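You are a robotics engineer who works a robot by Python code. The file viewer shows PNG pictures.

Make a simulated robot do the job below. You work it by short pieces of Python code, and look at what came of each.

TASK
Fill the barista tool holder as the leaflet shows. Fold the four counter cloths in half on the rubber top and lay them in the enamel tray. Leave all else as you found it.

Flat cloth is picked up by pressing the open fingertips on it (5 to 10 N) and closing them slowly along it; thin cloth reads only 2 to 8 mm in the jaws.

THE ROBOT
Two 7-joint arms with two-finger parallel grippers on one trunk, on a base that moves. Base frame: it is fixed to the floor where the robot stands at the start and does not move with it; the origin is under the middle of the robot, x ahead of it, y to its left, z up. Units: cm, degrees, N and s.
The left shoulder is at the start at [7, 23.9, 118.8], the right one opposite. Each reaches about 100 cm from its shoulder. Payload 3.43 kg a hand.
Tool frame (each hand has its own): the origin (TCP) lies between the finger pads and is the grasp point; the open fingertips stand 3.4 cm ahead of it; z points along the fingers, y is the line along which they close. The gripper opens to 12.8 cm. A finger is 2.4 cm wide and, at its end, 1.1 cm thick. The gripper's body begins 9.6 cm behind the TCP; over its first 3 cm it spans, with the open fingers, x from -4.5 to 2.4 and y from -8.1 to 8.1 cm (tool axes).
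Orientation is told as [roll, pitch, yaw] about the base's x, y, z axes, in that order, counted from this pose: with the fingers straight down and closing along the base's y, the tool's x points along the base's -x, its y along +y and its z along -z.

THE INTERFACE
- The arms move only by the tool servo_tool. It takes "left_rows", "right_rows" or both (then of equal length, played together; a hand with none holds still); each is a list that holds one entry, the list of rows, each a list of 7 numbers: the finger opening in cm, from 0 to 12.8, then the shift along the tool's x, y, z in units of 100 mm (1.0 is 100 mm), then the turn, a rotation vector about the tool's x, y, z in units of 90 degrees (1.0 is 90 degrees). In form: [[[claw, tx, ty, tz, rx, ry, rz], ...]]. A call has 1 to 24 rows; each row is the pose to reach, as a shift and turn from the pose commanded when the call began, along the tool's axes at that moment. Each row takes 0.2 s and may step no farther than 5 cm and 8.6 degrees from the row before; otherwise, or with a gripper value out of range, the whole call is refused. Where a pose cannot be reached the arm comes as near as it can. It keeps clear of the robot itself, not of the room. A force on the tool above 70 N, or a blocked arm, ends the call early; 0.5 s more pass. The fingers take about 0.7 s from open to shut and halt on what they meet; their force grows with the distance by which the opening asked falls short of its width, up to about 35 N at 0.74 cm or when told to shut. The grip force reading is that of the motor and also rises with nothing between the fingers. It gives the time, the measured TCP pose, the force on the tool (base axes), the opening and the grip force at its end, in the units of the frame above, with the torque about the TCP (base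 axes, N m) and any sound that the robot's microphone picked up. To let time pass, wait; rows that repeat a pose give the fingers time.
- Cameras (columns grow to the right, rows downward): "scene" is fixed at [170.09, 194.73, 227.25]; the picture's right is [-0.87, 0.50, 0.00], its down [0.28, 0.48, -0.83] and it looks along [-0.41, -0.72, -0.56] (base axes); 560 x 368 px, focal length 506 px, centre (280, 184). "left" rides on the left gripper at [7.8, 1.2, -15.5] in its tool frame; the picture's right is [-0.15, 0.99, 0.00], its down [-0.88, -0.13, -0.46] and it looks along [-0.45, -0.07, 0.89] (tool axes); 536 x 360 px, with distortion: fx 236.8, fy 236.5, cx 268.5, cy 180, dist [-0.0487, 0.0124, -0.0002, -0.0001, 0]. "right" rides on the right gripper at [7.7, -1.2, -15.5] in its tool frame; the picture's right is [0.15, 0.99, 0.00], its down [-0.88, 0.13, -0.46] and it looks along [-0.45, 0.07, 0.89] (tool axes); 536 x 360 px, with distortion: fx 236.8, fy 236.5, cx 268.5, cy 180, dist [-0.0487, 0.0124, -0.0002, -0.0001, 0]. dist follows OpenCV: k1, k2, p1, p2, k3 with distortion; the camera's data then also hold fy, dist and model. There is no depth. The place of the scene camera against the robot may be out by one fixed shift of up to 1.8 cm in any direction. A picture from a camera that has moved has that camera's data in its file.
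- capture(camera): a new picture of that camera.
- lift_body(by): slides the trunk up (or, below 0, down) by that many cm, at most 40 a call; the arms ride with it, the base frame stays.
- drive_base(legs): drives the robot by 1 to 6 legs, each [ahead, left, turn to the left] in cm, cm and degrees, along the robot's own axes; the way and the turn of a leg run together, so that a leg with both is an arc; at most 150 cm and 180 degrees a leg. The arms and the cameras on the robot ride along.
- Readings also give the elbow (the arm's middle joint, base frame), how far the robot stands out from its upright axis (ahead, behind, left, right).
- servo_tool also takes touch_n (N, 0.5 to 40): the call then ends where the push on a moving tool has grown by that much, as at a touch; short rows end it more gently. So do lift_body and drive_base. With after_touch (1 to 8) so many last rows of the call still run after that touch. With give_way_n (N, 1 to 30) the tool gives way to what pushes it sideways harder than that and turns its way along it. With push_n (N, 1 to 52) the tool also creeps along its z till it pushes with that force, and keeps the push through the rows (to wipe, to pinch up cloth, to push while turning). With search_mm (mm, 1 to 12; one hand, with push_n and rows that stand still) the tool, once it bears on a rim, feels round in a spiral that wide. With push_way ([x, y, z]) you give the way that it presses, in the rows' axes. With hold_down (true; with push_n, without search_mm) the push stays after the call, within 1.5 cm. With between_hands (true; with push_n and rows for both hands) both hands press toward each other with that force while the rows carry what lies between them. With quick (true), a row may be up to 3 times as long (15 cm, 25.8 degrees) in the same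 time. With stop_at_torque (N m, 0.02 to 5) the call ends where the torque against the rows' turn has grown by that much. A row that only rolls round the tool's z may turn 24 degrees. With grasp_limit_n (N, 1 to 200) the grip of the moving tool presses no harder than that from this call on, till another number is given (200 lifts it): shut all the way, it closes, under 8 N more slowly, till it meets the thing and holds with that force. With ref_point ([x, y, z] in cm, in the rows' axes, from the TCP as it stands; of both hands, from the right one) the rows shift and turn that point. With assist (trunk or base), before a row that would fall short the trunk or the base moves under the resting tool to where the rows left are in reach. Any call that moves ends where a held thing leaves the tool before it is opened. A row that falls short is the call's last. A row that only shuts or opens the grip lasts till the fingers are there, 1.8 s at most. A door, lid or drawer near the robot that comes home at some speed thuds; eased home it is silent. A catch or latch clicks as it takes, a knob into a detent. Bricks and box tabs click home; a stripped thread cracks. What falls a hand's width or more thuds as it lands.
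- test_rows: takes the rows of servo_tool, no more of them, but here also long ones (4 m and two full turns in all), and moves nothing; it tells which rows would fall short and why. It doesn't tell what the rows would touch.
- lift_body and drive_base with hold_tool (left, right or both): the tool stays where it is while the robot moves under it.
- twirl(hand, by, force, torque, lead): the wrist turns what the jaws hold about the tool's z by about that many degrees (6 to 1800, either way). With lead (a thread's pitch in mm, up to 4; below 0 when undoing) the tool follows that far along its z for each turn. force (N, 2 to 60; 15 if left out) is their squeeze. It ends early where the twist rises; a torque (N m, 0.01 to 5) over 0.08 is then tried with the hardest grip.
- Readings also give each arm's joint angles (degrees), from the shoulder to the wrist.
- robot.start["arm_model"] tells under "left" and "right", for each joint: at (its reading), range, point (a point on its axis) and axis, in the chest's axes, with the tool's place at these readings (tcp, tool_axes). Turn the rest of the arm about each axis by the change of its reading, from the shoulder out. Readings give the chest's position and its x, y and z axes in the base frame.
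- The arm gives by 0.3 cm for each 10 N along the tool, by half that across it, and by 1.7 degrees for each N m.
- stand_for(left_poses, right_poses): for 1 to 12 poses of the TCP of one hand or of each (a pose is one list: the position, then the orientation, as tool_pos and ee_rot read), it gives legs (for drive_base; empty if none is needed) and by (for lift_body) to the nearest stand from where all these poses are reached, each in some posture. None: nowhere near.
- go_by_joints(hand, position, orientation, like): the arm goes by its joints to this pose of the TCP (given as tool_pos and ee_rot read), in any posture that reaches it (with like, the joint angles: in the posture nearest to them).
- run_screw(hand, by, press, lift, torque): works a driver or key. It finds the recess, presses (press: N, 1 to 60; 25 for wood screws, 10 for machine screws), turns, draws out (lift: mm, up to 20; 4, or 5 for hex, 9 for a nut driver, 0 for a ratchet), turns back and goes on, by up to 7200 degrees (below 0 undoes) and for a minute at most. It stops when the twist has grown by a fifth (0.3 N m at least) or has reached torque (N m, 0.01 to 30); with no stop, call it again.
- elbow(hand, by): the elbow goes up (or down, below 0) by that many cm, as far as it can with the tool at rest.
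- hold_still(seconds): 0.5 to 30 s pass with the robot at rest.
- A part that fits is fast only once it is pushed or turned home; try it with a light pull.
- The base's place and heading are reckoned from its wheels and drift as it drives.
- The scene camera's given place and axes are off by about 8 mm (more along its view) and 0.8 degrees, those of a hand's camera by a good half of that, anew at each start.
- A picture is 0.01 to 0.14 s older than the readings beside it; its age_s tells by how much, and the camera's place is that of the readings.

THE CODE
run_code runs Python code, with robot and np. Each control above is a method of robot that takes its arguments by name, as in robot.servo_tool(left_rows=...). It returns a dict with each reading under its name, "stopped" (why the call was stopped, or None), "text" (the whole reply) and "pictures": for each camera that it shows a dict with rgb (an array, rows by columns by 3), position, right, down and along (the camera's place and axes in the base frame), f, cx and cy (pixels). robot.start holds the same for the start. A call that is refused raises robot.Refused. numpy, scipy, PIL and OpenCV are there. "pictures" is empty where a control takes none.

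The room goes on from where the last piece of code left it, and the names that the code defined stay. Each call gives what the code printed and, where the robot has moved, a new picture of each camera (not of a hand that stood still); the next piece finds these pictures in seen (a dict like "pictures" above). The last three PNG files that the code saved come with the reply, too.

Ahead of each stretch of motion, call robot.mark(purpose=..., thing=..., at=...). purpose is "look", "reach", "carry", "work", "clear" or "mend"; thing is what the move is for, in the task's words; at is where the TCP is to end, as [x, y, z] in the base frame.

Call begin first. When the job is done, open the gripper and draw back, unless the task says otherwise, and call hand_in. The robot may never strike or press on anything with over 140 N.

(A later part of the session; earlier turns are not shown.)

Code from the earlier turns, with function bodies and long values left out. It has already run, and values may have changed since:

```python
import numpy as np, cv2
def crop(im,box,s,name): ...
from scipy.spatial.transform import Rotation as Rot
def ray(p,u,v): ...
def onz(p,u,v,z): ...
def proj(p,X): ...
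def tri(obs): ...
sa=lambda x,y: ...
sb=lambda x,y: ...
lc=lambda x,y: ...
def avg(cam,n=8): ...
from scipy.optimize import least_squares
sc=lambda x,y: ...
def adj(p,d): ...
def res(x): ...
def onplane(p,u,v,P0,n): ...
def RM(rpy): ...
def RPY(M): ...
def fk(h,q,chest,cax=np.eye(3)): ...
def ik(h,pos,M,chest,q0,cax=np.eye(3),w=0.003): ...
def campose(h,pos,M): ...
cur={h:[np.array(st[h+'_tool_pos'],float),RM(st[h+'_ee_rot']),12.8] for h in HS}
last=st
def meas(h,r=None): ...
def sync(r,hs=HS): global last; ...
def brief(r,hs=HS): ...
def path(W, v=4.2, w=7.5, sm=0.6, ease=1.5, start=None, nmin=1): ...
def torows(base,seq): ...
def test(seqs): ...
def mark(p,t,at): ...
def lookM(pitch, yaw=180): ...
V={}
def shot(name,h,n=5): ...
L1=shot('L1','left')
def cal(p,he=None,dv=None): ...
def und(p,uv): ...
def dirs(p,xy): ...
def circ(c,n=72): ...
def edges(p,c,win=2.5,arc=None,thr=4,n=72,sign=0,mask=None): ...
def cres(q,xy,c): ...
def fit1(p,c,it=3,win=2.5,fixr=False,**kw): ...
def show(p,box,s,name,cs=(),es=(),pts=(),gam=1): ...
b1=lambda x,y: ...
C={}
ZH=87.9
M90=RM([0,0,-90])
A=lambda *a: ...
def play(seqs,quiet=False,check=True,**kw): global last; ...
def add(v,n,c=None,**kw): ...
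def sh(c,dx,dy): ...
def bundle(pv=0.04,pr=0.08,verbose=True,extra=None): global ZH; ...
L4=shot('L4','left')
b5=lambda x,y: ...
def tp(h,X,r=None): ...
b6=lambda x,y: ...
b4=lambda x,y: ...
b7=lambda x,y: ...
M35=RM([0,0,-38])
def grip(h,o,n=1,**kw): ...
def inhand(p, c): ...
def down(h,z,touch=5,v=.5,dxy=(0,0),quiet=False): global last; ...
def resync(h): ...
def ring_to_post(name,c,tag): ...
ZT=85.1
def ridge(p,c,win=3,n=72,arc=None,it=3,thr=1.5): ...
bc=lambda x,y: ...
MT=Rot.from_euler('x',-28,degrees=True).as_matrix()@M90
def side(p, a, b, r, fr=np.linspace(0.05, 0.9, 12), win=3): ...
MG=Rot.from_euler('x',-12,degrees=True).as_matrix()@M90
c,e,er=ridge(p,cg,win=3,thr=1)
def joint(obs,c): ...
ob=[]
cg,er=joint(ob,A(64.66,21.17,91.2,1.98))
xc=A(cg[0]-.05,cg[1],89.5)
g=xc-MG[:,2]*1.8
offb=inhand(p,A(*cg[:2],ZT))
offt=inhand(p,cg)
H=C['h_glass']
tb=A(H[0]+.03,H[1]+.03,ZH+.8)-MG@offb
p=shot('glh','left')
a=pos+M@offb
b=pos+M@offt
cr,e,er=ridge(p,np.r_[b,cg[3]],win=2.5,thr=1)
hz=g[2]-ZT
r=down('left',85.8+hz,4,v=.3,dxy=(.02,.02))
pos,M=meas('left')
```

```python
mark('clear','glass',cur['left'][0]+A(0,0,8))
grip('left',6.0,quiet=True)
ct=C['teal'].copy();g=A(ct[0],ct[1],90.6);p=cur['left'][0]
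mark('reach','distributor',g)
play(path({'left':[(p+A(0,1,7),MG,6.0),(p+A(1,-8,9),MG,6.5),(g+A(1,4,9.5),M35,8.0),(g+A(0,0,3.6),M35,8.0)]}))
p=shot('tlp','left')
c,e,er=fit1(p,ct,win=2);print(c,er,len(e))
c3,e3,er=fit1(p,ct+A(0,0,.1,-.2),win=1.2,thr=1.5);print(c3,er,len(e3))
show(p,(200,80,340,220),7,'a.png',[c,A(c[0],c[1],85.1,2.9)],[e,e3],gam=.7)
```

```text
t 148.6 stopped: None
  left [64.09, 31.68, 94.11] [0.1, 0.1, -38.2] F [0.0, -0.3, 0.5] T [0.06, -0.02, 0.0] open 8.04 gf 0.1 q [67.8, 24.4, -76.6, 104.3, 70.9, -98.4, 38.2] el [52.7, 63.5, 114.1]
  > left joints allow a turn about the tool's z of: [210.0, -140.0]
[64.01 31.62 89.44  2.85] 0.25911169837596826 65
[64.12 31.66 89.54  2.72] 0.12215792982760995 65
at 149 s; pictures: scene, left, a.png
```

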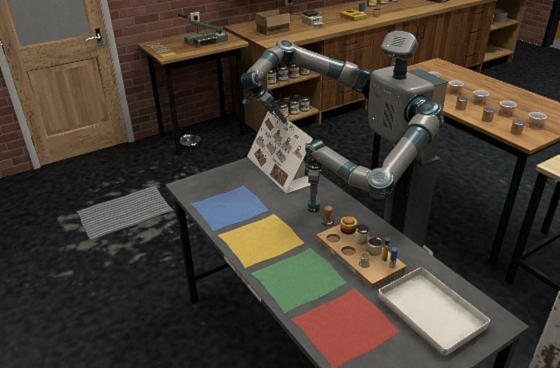

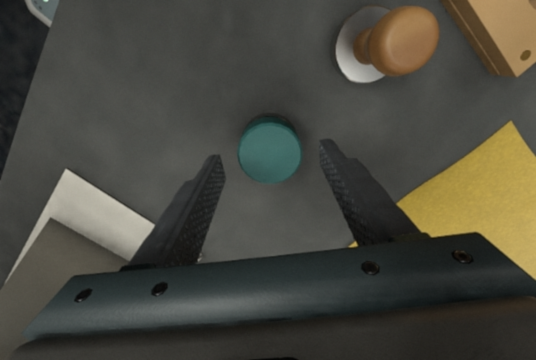

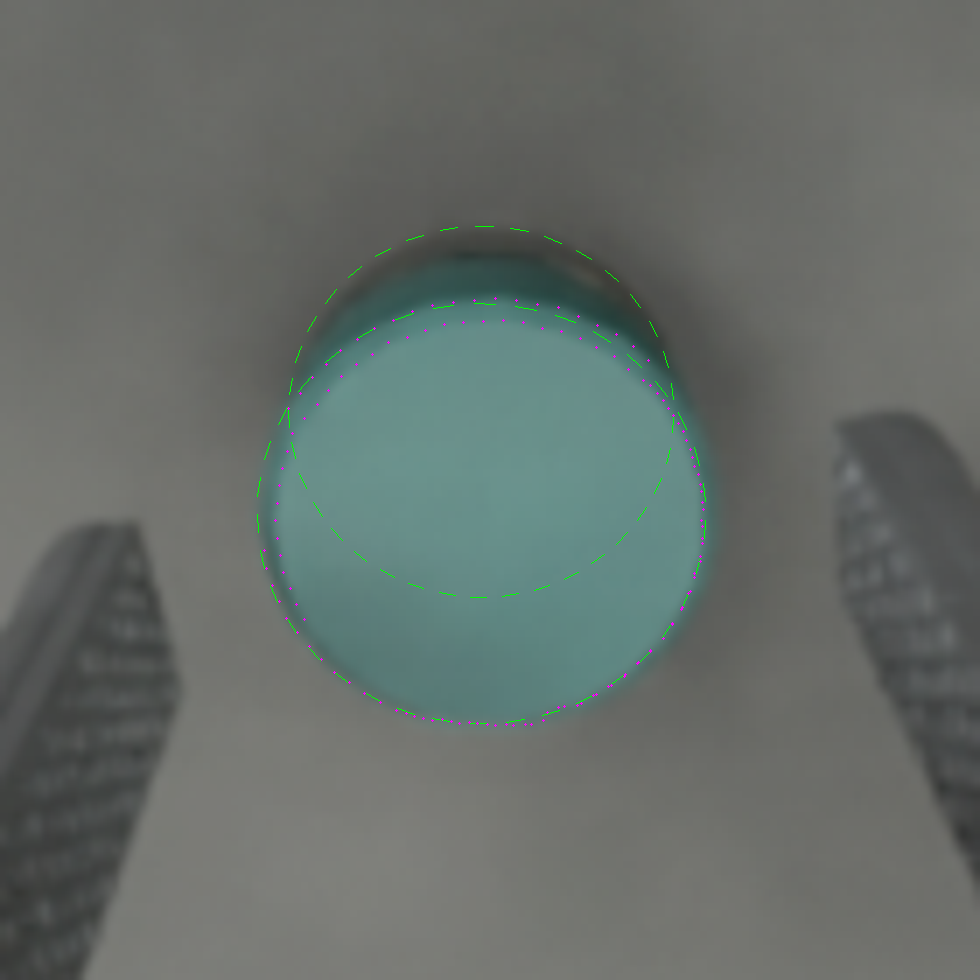

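```python
ct=A(64.10,31.67,89.54,2.72)
g=A(ct[0]-.03,ct[1]-.04,90.6)
mark('reach','distributor',g)
play(path({'left':[(g,M35,7.6)]},v=2,ease=1),quiet=True)
r=grip('left',0,grasp_limit_n=25)
assert 5.3<r['left_opening']<6.1
p=shot('tlg','left');cr,e,er=fit1(p,ct,win=1.2,thr=1.5);print(cr,er,len(e))
offb=inhand(p,A(*ct[:2],ZT));offt=inhand(p,ct);print(offb,offt,inhand(p,cr))
H=C['h_teal'];tb=A(H[0]+.05,H[1]+.02,ZH+.8)-M35@offb
mark('carry','distributor',tb-A(0,0,2.4))
play(path({'left':[(g+A(0,0,4),M35,0),(g+A(7,9,10.5),M35,0),(A(70.5,tb[1]-3,g[2]+10.5),M35,0),(tb+A(0,0,3.5),M35,0),(tb,M35,0)]},v=4))
p=shot('tlh','left');pos,M=p['pose'];a=pos+M@offb;b=pos+M@offt;print(a,b,H)
cr,e,er=fit1(p,np.r_[b,ct[3]],win=1.2,thr=1.5);print(cr,er,len(e))
print(fit1(p,H,win=1.5,arc=(90,200),fixr=True,sign=1)[0]-H)
show(p,(200,90,340,240),6,'a.png',[np.r_[a,2.9],cr]+[C[k] for k in('h_teal','h_tamper')],[e],gam=.7)
show(p,(225,100,315,200),10,'b.png')
```

```text
t 151.1 stopped: None
  left [64.12, 31.63, 90.53] [0.0, 0.3, -37.9] F [-1.7, -1.8, 0.3] T [-0.06, -0.03, -0.02] open 5.75 gf 20.7 q [65.9, 24.3, -79.0, 102.3, 68.6, -95.2, 37.3] el [52.2, 63.4, 112.6]
  > left joints allow a turn about the tool's z of: [210.0, -140.0]
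[64.21 31.65 89.54  2.74] 0.1708222632342481 69
[0.01 0.02 5.43] [0.04 0.02 0.99] [-0.06  0.07  0.99]
t 155.2 stopped: None
  left [69.53, 66.72, 94.05] [0.2, 0.1, -37.9] F [0.1, 0.4, -4.1] T [-0.06, 0.01, 0.01] open 5.75 gf 20.7 q [65.9, 56.8, -70.6, 93.0, 76.7, -89.5, -3.6] el [39.4, 82.9, 118.9]
  > left joints allow a turn about the tool's z of: [170.0, -180.0]
[69.54 66.76 88.62] [69.51 66.76 93.06] [69.43 66.74 87.87  3.02]
[69.63 66.73 93.06  2.75] 0.20760793049411114 70
[ 0.04 -0.03  0.    0.  ]
at 155 s; pictures: scene, left, a.png, b.png
```

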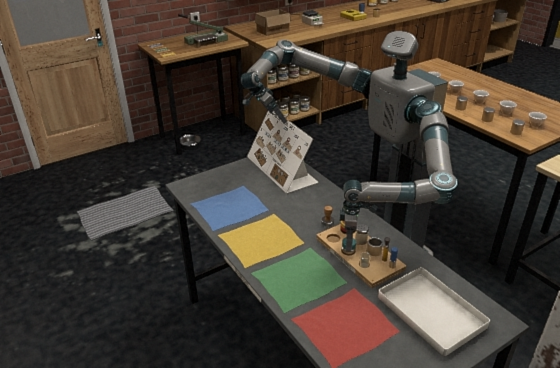

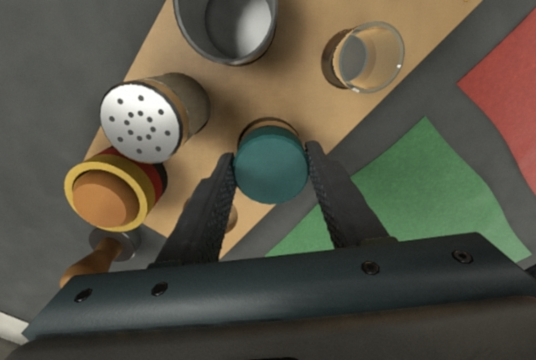

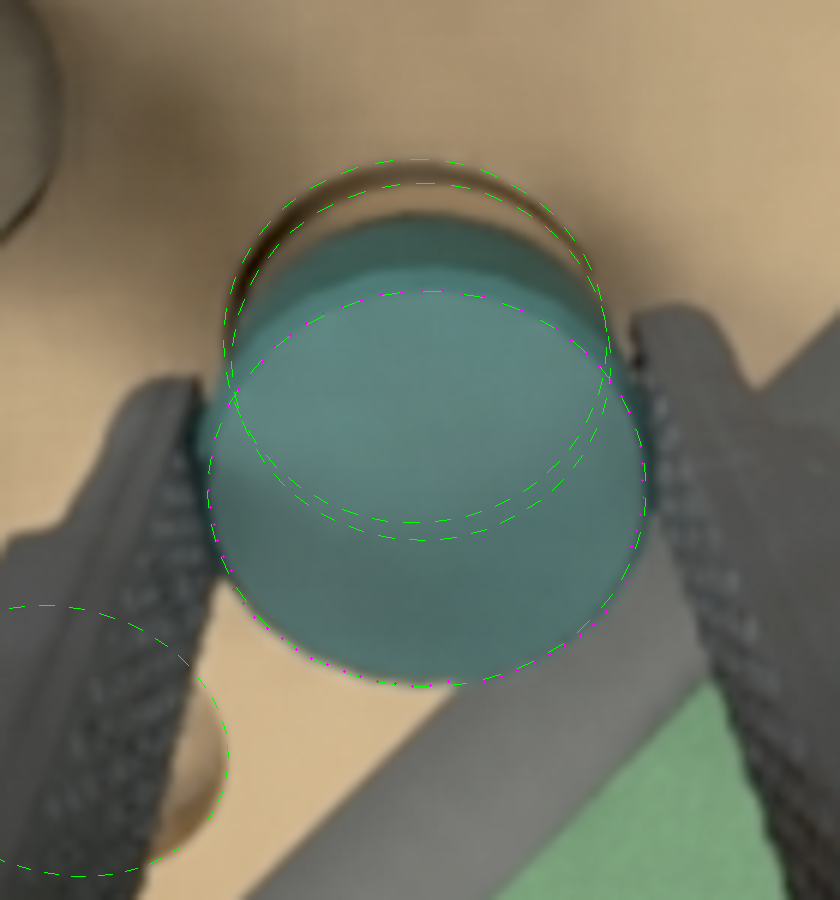

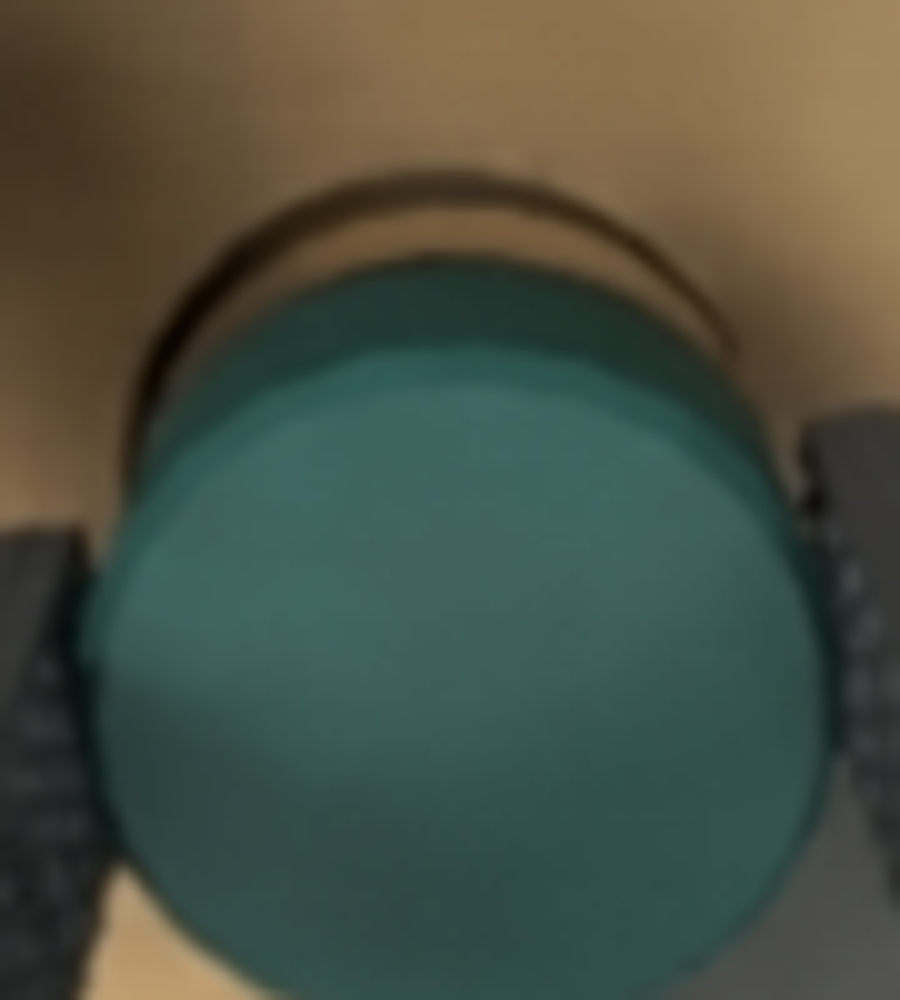

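```python
hz=g[2]-ZT
r=down('left',85.8+hz,6,v=.3,dxy=(-.08,-.03));pos,M=meas('left');print('bottom at',pos+M@offb)
```

```text
t 158.0 stopped: stopped in row 10 (left hand): the force on the tool changed by as much as was asked; the commanded pose now lies on the row's line, as far along as the tool got
  left [69.41, 66.72, 91.71] [0.2, 0.1, -37.9] F [0.7, 0.0, -1.6] T [-0.02, -0.02, 0.02] open 5.75 gf 21.0 q [64.9, 56.5, -72.4, 92.1, 76.0, -86.7, -3.8] el [39.3, 82.8, 118.3]
  > left joints allow a turn about the tool's z of: [170.0, -180.0]
  > stopped in row 10 (left hand): the force on the tool changed by as much as was asked; the commanded pose now lies on the row's line, as far along as the tool got
bottom at [69.42 66.76 86.28]
at 158 s; pictures: scene, left
```

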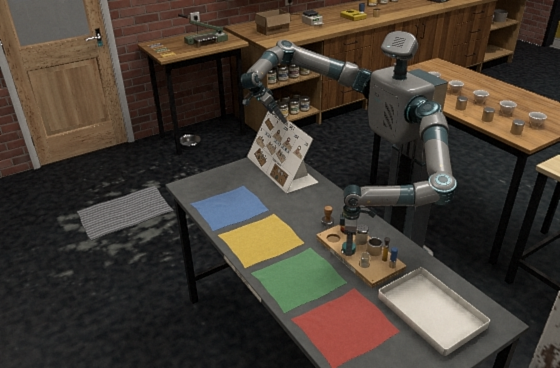

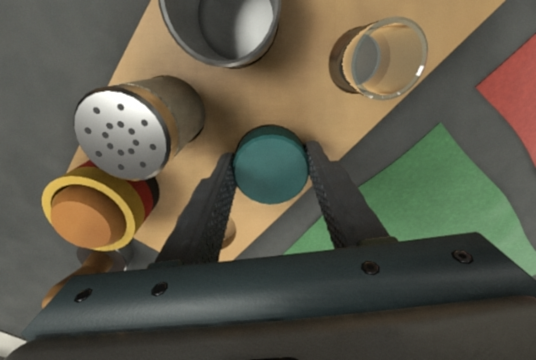

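```python
mark('clear','distributor',cur['left'][0]+A(0,0,8))
grip('left',7.3,quiet=True)
g=A(64.05,43.6,93.3);p=cur['left'][0]
mark('reach','tamper',g)
play(path({'left':[(p+A(0,0,8),M35,7.3),(g+A(2,6,7.5),M35,6.5),(g+A(0,0,7),M35,6.0),(g+A(0,0,4.8),M35,6.0)]}))
p=shot('tmp','left')
cbase=A(64.05,43.6,86.5,2.9)
ob=[]
for v in('L2','L3','L4','L5','tlp','La','tmp'):
    cc,e,er=fit1(V[v],cbase,win=2.5,thr=8,sign=-1);print(v,cc,len(e),er);ob.append((V[v],e))
cbase,er=joint(ob,cbase);print(cbase,er)
show(p,(200,60,340,220),6,'a.png',[cbase,A(*cbase[:2],92.3,1.7)],[e],gam=.8)
show(V['L5'],(40,0,200,110),8,'b.png',[cbase,A(*cbase[:2],92.3,1.7)],[ob[3][1]],gam=.8)
show(V['tlp'],(320,0,460,100),8,'c.png',[cbase,A(*cbase[:2],92.3,1.7)],[ob[4][1]],gam=.8)
```

```text
t 161.6 stopped: None
  left [64.07, 43.65, 98.0] [-0.2, 0.1, -38.2] F [-0.1, 0.0, 0.5] T [0.0, -0.03, -0.01] open 5.95 gf 0.1 q [69.5, 39.4, -72.5, 110.9, 76.6, -99.2, 30.0] el [48.3, 73.5, 117.2]
  > left joints allow a turn about the tool's z of: [200.0, -140.0]
L2 [64.13 43.51 86.5   2.87] 53 0.08297376748670209
L3 [64.02 43.58 86.5   2.9 ] 54 0.07571098957060995
L4 [64.01 43.61 86.5   2.91] 62 0.09035673423409255
L5 [63.84 43.75 86.5   2.89] 43 0.11663876372610067
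tlp [64.25 43.86 86.5   2.88] 40 0.0888557810196354
La [63.87 43.53 86.5   2.92] 30 0.13614277545116193
tmp [64.25 43.57 86.5   2.91] 49 0.09028524013618427
[64.12 43.71 87.05  2.84] 0.1869191237324763
at 162 s; pictures: scene, left, a.png, b.png, c.png
```

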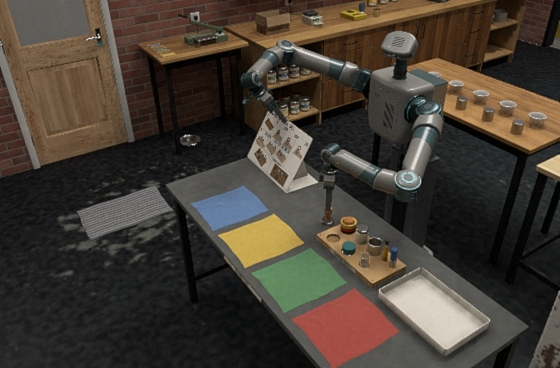

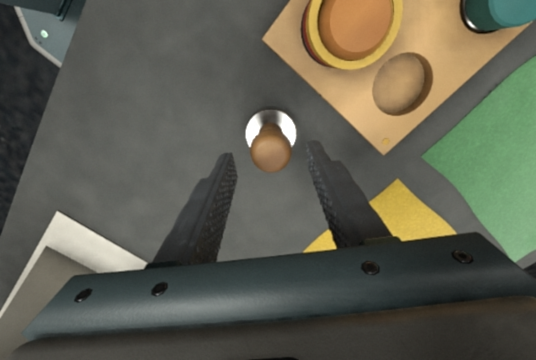

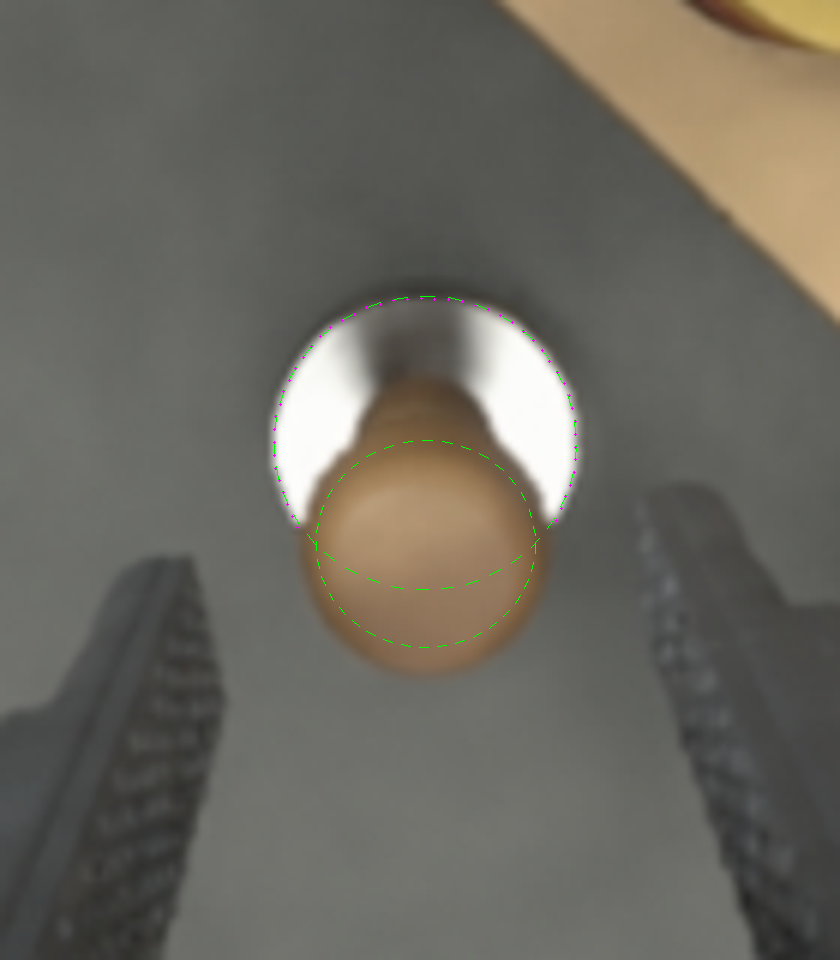

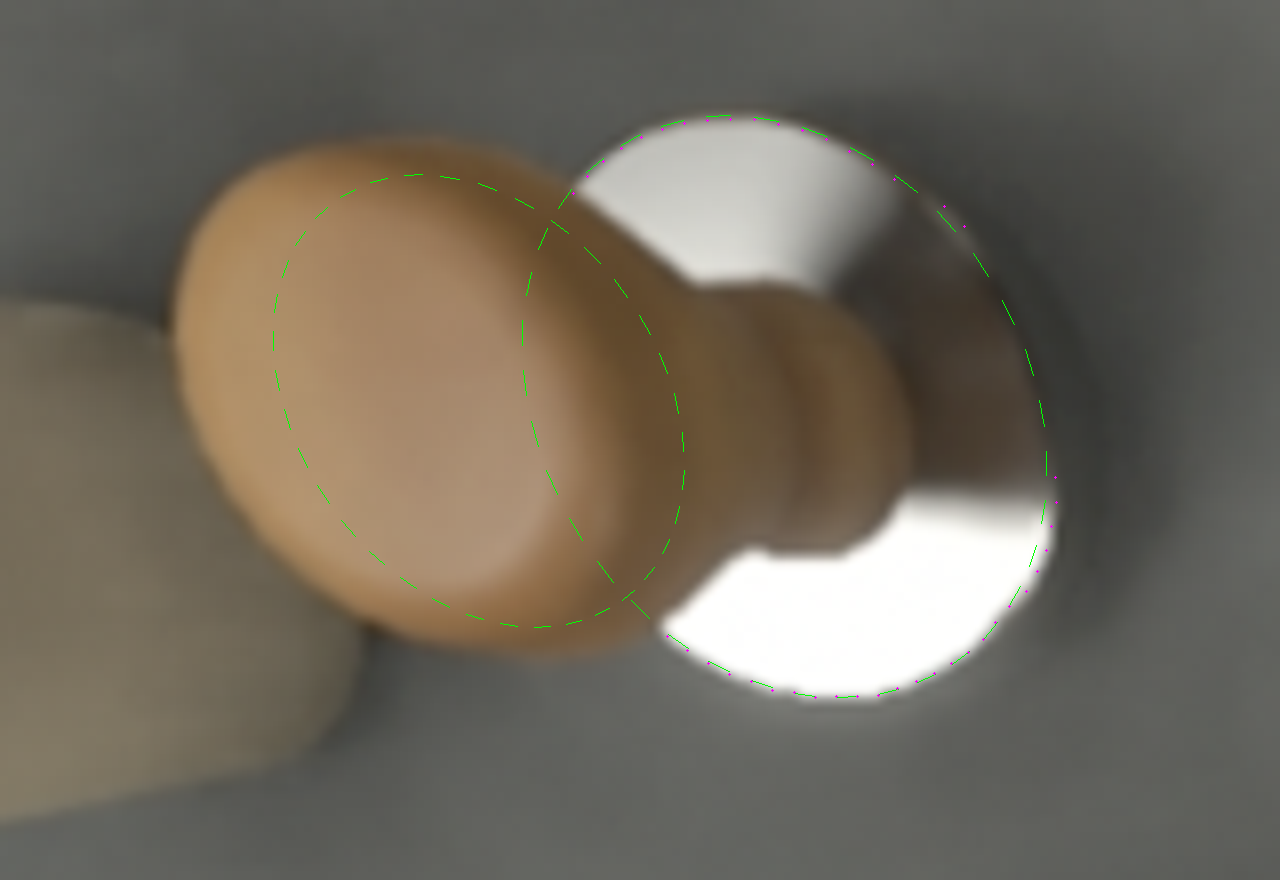

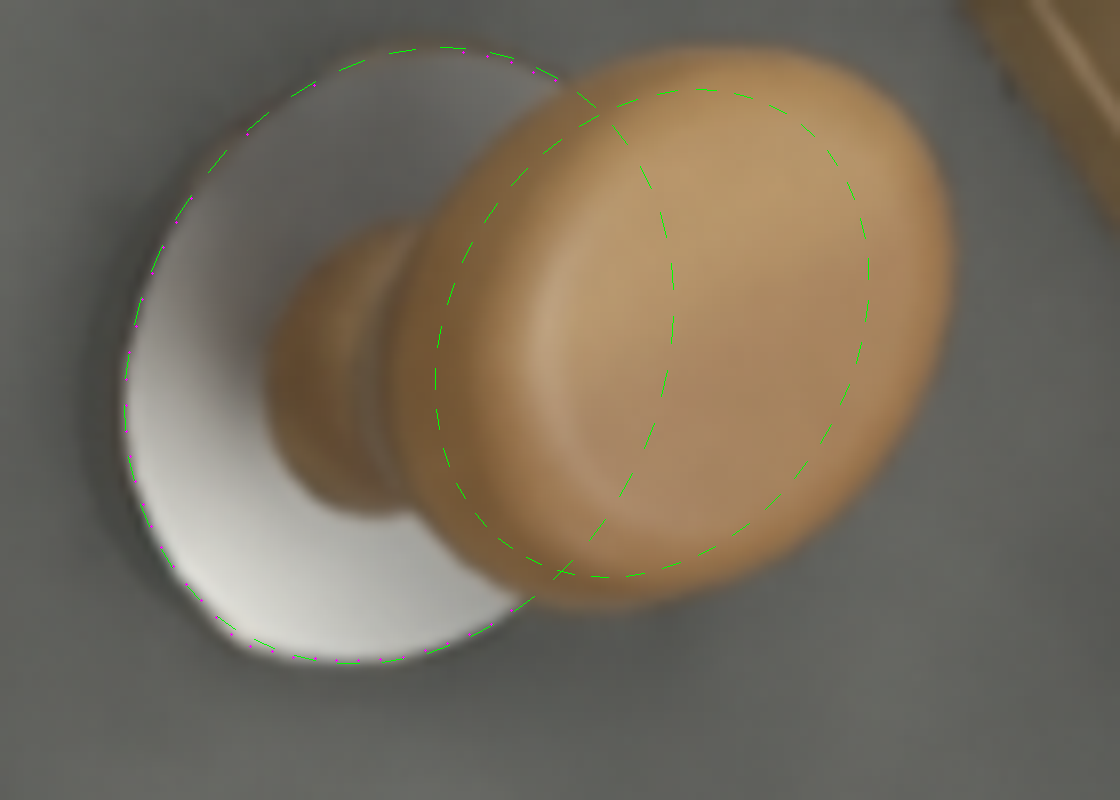

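```python
g=A(cbase[0]-.04,cbase[1]-.05,93.0)
mark('reach','tamper',g)
play(path({'left':[(g,M35,5.6)]},v=2.2,ease=1),quiet=True)
r=grip('left',0,grasp_limit_n=30)
assert 3.2<r['left_opening']<4.2
p=shot('tmg','left');cr,e,er=fit1(p,cbase,win=2,thr=6);print(cr,er,len(e))
offb=inhand(p,A(*cbase[:2],ZT));offt=inhand(p,cbase);print(offb,offt,inhand(p,cr))
H=C['h_tamper'];tb=A(H[0]+.0,H[1]+.0,ZH+.8)-M35@offb
mark('carry','tamper',tb-A(0,0,2.4))
play(path({'left':[(g+A(0.5,0,5),M35,0),(A(70,49,g[2]+6.5),M35,0),(tb+A(0,0,2.5),M35,0),(tb,M35,0)]},v=3))
p=shot('tmh','left');pos,M=p['pose'];a=pos+M@offb;b=pos+M@offt;print(a,b,H)
cr,e,er=fit1(p,np.r_[b,cbase[3]],win=2,thr=6);print(cr,er,len(e))
print(fit1(p,H,win=1.5,arc=(90,200),fixr=True,sign=1)[0]-H)
show(p,(200,70,340,220),6,'a.png',[np.r_[a,2.9],cr]+[C[k] for k in('h_teal','h_tamper')],[e],gam=.7)
show(p,(225,90,315,190),10,'b.png')
```

```text
t 163.9 stopped: None
  left [64.11, 43.67, 92.91] [0.0, 0.3, -38.3] F [-0.8, -0.9, 0.2] T [0.04, 0.03, 0.01] open 3.86 gf 21.1 q [66.1, 39.2, -75.5, 108.9, 72.3, -94.9, 28.5] el [47.6, 73.3, 115.0]
  > left joints allow a turn about the tool's z of: [200.0, -150.0]
[64.28 43.57 87.05  2.89] 0.3412751544238807 25
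[-0.02  0.04  7.81] [-0.01  0.04  5.86] [-0.23  0.03  5.86]
t 166.6 stopped: None
  left [70.02, 56.89, 96.39] [0.1, 0.1, -37.8] F [-0.2, 0.0, -4.0] T [0.01, -0.02, 0.01] open 3.85 gf 28.0 q [69.4, 49.0, -72.2, 97.8, 76.7, -93.7, 8.7] el [44.0, 79.0, 118.9]
  > left joints allow a turn about the tool's z of: [180.0, -170.0]
[70.06 56.93 88.58] [70.05 56.93 90.53] [70.04 56.77 87.87  3.02]
[70.06 56.82 90.53  2.97] 0.3468919236329204 38
[0.03 0.02 0.   0.  ]
at 167 s; pictures: scene, left, a.png, b.png
```

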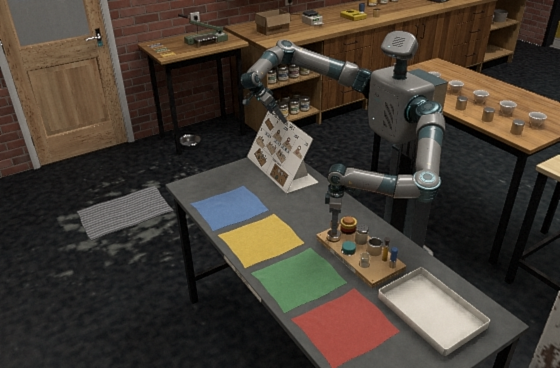

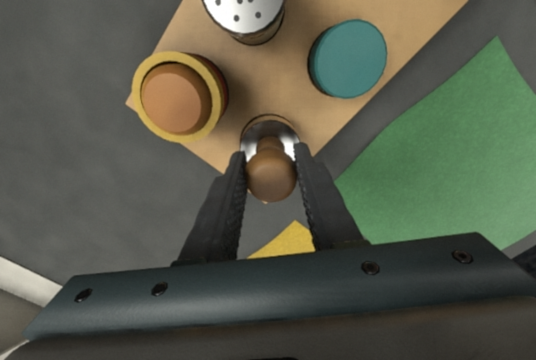

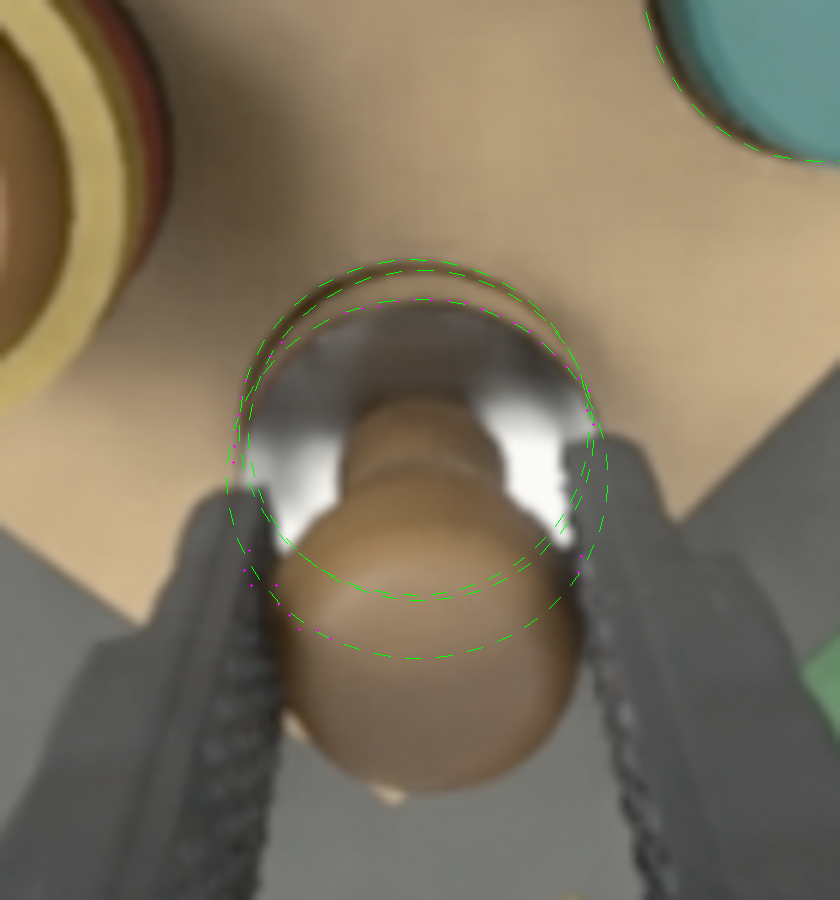

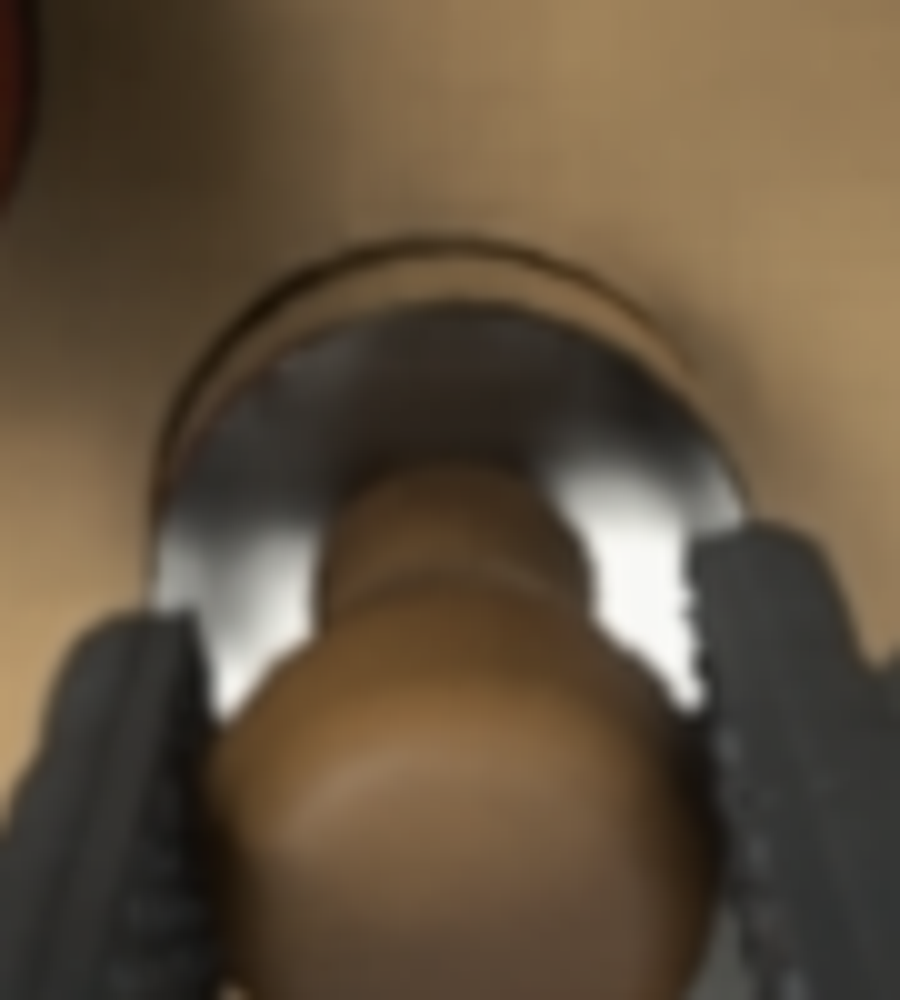

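```python
hz=g[2]-ZT
r=down('left',85.8+hz,6,v=.3,dxy=(0,-.07));pos,M=meas('left');print('bottom at',pos+M@offb)
```

```text
t 169.3 stopped: stopped in row 10 (left hand): the force on the tool changed by as much as was asked; the commanded pose now lies on the row's line, as far along as the tool got
  left [70.02, 56.79, 94.09] [0.3, 0.1, -37.8] F [0.4, 0.3, -1.9] T [0.05, -0.13, -0.01] open 3.85 gf 27.5 q [67.5, 48.6, -72.6, 97.0, 75.0, -91.8, 8.4] el [43.9, 78.8, 117.8]
  > left joints allow a turn about the tool's z of: [180.0, -170.0]
  > stopped in row 10 (left hand): the force on the tool changed by as much as was asked; the commanded pose now lies on the row's line, as far along as the tool got
bottom at [70.07 56.85 86.28]
at 169 s; pictures: scene, left
```

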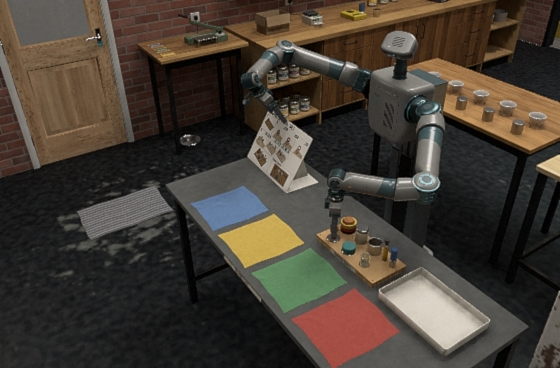

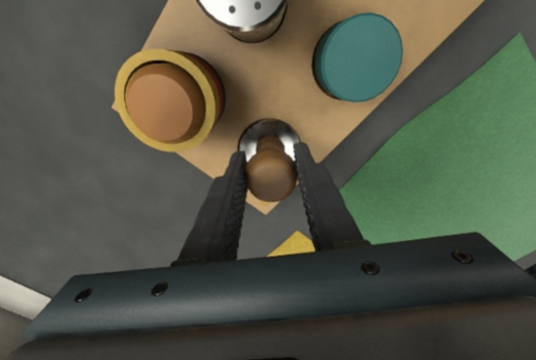

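```python
bt=lambda x,y:(x,y)
q=cal(L1)
crop(L1['rgb'],(356,0,536,180),6,'a.png')
q=cal(L4)
crop(L4['rgb'],(300,0,536,260),4.5,'b.png')
def rob(r=None):
    r=r or last;x,y,h=r['robot x, y, heading'];return A(x,y,0),Rot.from_euler('z',h,degrees=True).as_matrix()
def RY(d):return Rot.from_euler('y',d,degrees=True).as_matrix()
def RZ(d):return Rot.from_euler('z',d,degrees=True).as_matrix()
o,Rz=rob()
for yr in(-90,90):
    W={}
    for h,sg,yw in(('left',1,-90),('right',-1,yr)):
        W[h]=[(o+Rz@A(a,sg*l,z),Rz@RY(-tl)@RM([0,0,yw]),6) for a,l,z,tl in[(48,17,121,0),(72,9.5,89,0),(60,9.5,101,15),(45,9.5,90,40),(60,9.5,89,0),(55,9.5,108,0),(77,9.5,91,15)]]
    s=path(W,v=6,w=12,sm=0,ease=0);test(s)
chest=np.array(last['chest position']);cax=np.array(last['chest axes']).T
for h,yw,q0 in(('left',-90,[70,40,-75,100,75,-90,-20]),('right',-90,[70,40,-75,100,-75,90,0]),('right',90,[70,40,-75,100,105,-90,0])):
    q=A(*q0);sg=1 if h=='left' else -1
    for a,l,z,tl in[(48,17,121,0),(72,9.5,89,0),(60,9.5,101,15),(45,9.5,90,40),(60,9.5,89,0),(55,9.5,108,0),(77,9.5,91,15)]:
        q,er=ik(h,o+Rz@A(a,sg*l,z),Rz@RY(-tl)@RM([0,0,yw]),chest,q,cax);print(h,yw,a,z,tl,q.round(),round(er,1),(fk(h,q,chest,cax)[2][3]-o).round())
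```

```text
TEST 32 every row is in reach
TEST 32 right hand would fall short: row 16 (row 16: joint 5, 7 at its end (1 is at the shoulder); short by 1.9 cm and 2.0 degrees; another posture of the arm reaches the last pose; with assist the robot looks for a place from which the rows are in reach)
left -90 48 121 0 [  95.   38.  -68.  120.  106. -109.   -5.] 0.0 [ 43.  48. 133.]
left -90 72 89 0 [ 75.  16. -88.  64.  78. -82. -41.] 0.0 [ 48.  32. 118.]
left -90 60 101 15 [ 80.  29. -85. 111.  67. -91. -10.] 0.0 [ 46.  42. 122.]
left -90 45 90 40 [  60.   28. -103.  139.   14. -107.   16.] 0.0 [ 41.  41. 108.]
left -90 60 89 0 [ 63.  24. -75.  94.  66. -95. -25.] 0.0 [ 44.  38. 111.]
left -90 55 108 0 [  77.   26.  -67.  109.   84. -109.  -11.] 0.0 [ 46.  40. 121.]
left -90 77 91 15 [ 72.  17. -80.  68.  60. -79. -38.] 0.0 [ 47.  33. 116.]
right -90 48 121 0 [ 95.  39. -69. 120. -73. 109.  -4.] 0.0 [ 42. -49. 133.]
right -90 72 89 0 [  76.   16.  -89.   65. -101.   82.  -40.] 0.0 [ 48. -33. 118.]
right -90 60 101 15 [  81.   30.  -86.  111. -112.   91.   -9.] 0.0 [ 45. -43. 123.]
right -90 45 90 40 [  72.   24. -117.  139. -161.  103.   31.] 0.0 [ 45. -39. 115.]
right -90 60 89 0 [  72.   26.  -88.   95. -107.   86.  -21.] 0.0 [ 45. -40. 116.]
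right -90 55 108 0 [ 86.  29. -80. 110. -90.  99.  -9.] 0.0 [ 46. -42. 127.]
right -90 77 91 15 [  77.   18.  -91.   69. -112.   72.  -35.] 0.0 [ 48. -34. 119.]
right 90 48 121 0 [  95.   39.  -69.  120.  107. -109.   -4.] 0.0 [ 42. -49. 133.]
right 90 72 89 0 [ 76.  16. -89.  65.  79. -82. -40.] 0.0 [ 48. -33. 118.]
right 90 60 101 15 [ 81.  30. -86. 111.  68. -91.  -9.] 0.0 [ 45. -43. 123.]
right 90 45 90 40 [  60.   28. -103.  139.   14. -107.   16.] 0.0 [ 41. -42. 108.]
right 90 60 89 0 [ 63.  25. -75.  95.  66. -95. -24.] 0.0 [ 43. -39. 111.]
right 90 55 108 0 [  77.   27.  -68.  110.   84. -109.  -10.] 0.0 [ 46. -41. 121.]
right 90 77 91 15 [ 72.  17. -80.  69.  60. -79. -38.] 0.0 [ 47. -34. 116.]
at 169 s; pictures: scene, a.png, b.png
```

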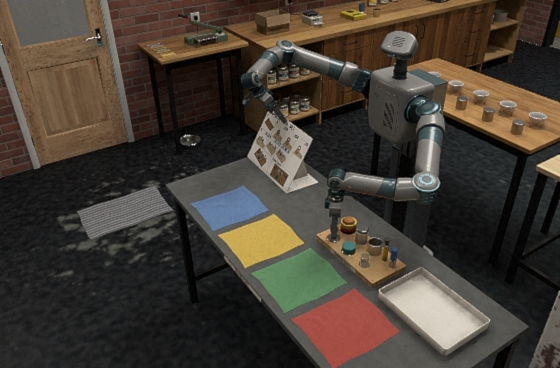

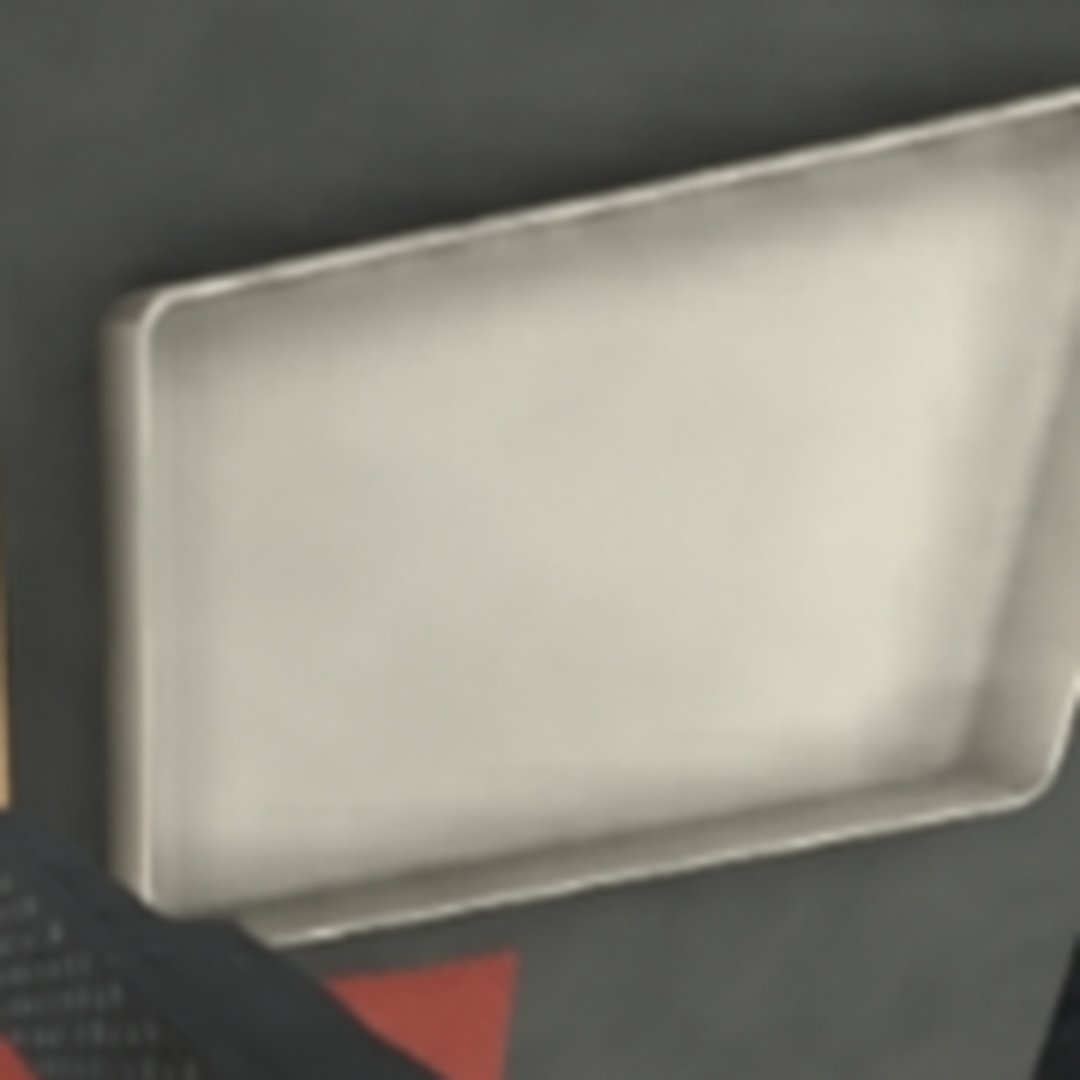

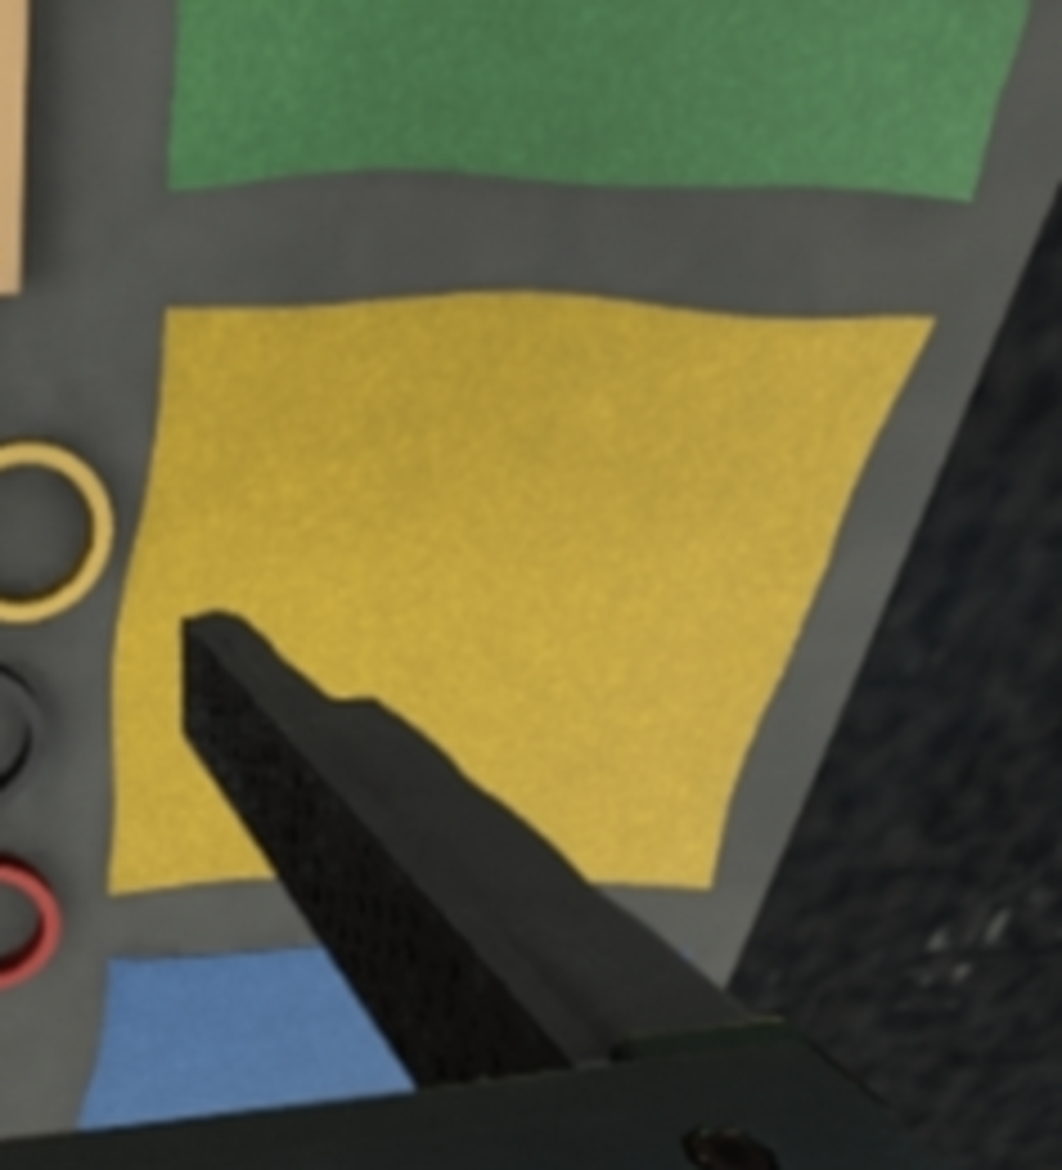

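```python
ta=lambda x,y:(356+x/6-.5,y/6-.5);tb_=lambda x,y:(300+x/4.5-.5,y/4.5-.5)
for n,uv in[('yA',tb_(165,308)),('yB',tb_(937,317)),('yC',tb_(711,888)),('yD',tb_(108,897)),('gA',tb_(167,191)),('gB',tb_(972,203)),('edge',tb_(1055,215)),('edge',tb_(728,990))]:print(n,onz(cal(L4),*uv,85.25))
for z in(89,90):
    print(z,[onz(cal(L1),*uv,z) for uv in(ta(146,294),ta(148,925),ta(1045,800),ta(1070,97))])
print('floor corner',onz(cal(L1),*ta(960,765),85.4))
print(tri([(cal(L1),*ta(152,305)),(cal(V['blh']),139,48)]))
mark('clear','tamper',cur['left'][0]+A(0,0,8))
grip('left',6.0,quiet=True)
o,Rz=rob();pl=cur['left'][0];pr=cur['right'][0]
gl=o+Rz@A(52,15,119.5);gr=o+Rz@A(52,-15,119.5)
mark('clear','tamper',gl)
W={'left':[(pl+A(0,0,10),M35,6.0),(gl,Rz@M90,12.8)],'right':[(pr+A(0,2,2),lookM(20,-165),12.8),(gr,Rz@M90,12.8)]}
play(path(W))
shot('Lt','left');shot('Rt','right');S2=avg('scene',6)
crop(S2['rgb'],(300,190,420,290),10,'a.png')
```

```text
yA [80.76 50.74 85.25]
yB [110.18  51.79  85.25]
yC [111.46  26.57  85.25]
yD [82.05 25.29 85.25]
gA [80.27 54.54 85.25]
gB [109.61  55.53  85.25]
edge [112.87  55.28  85.25]
edge [114.91  20.52  85.25]
89 [array([51.  , 90.44, 89.  ]), array([72.26, 91.61, 89.  ]), array([ 72.1 , 124.62,  89.  ]), array([ 49.5 , 117.66,  89.  ])]
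90 [array([50.98, 90.03, 90.  ]), array([71.81, 91.17, 90.  ]), array([ 71.65, 123.52,  90.  ]), array([ 49.51, 116.7 ,  90.  ])]
floor corner [ 71.76 124.71  85.4 ]
(array([51.36, 90.7 , 88.81]), [0.03, 0.03])
t 173.5 stopped: None
  left [60.18, 39.5, 119.46] [0.2, 0.2, -90.5] F [0.1, 0.1, -0.4] T [-0.02, 0.03, -0.02] open 12.54 gf 0.1 q [101.5, 36.1, -81.0, 114.0, 104.6, -100.5, -10.3] el [50.8, 71.4, 136.4]
  right [59.68, 9.14, 119.52] [0.1, 0.1, -90.4] F [-0.1, -0.5, 0.4] T [0.1, -0.04, 0.0] open 12.8 gf 0.1 q [113.7, 37.6, -97.0, 114.9, -70.1, 89.0, -13.9] el [47.7, -22.8, 142.7]
  > left joints allow a turn about the tool's z of: [160.0, -190.0]
  > right joints allow a turn about the tool's z of: [210.0, -160.0]
at 173 s; pictures: scene, right, left, a.png
```

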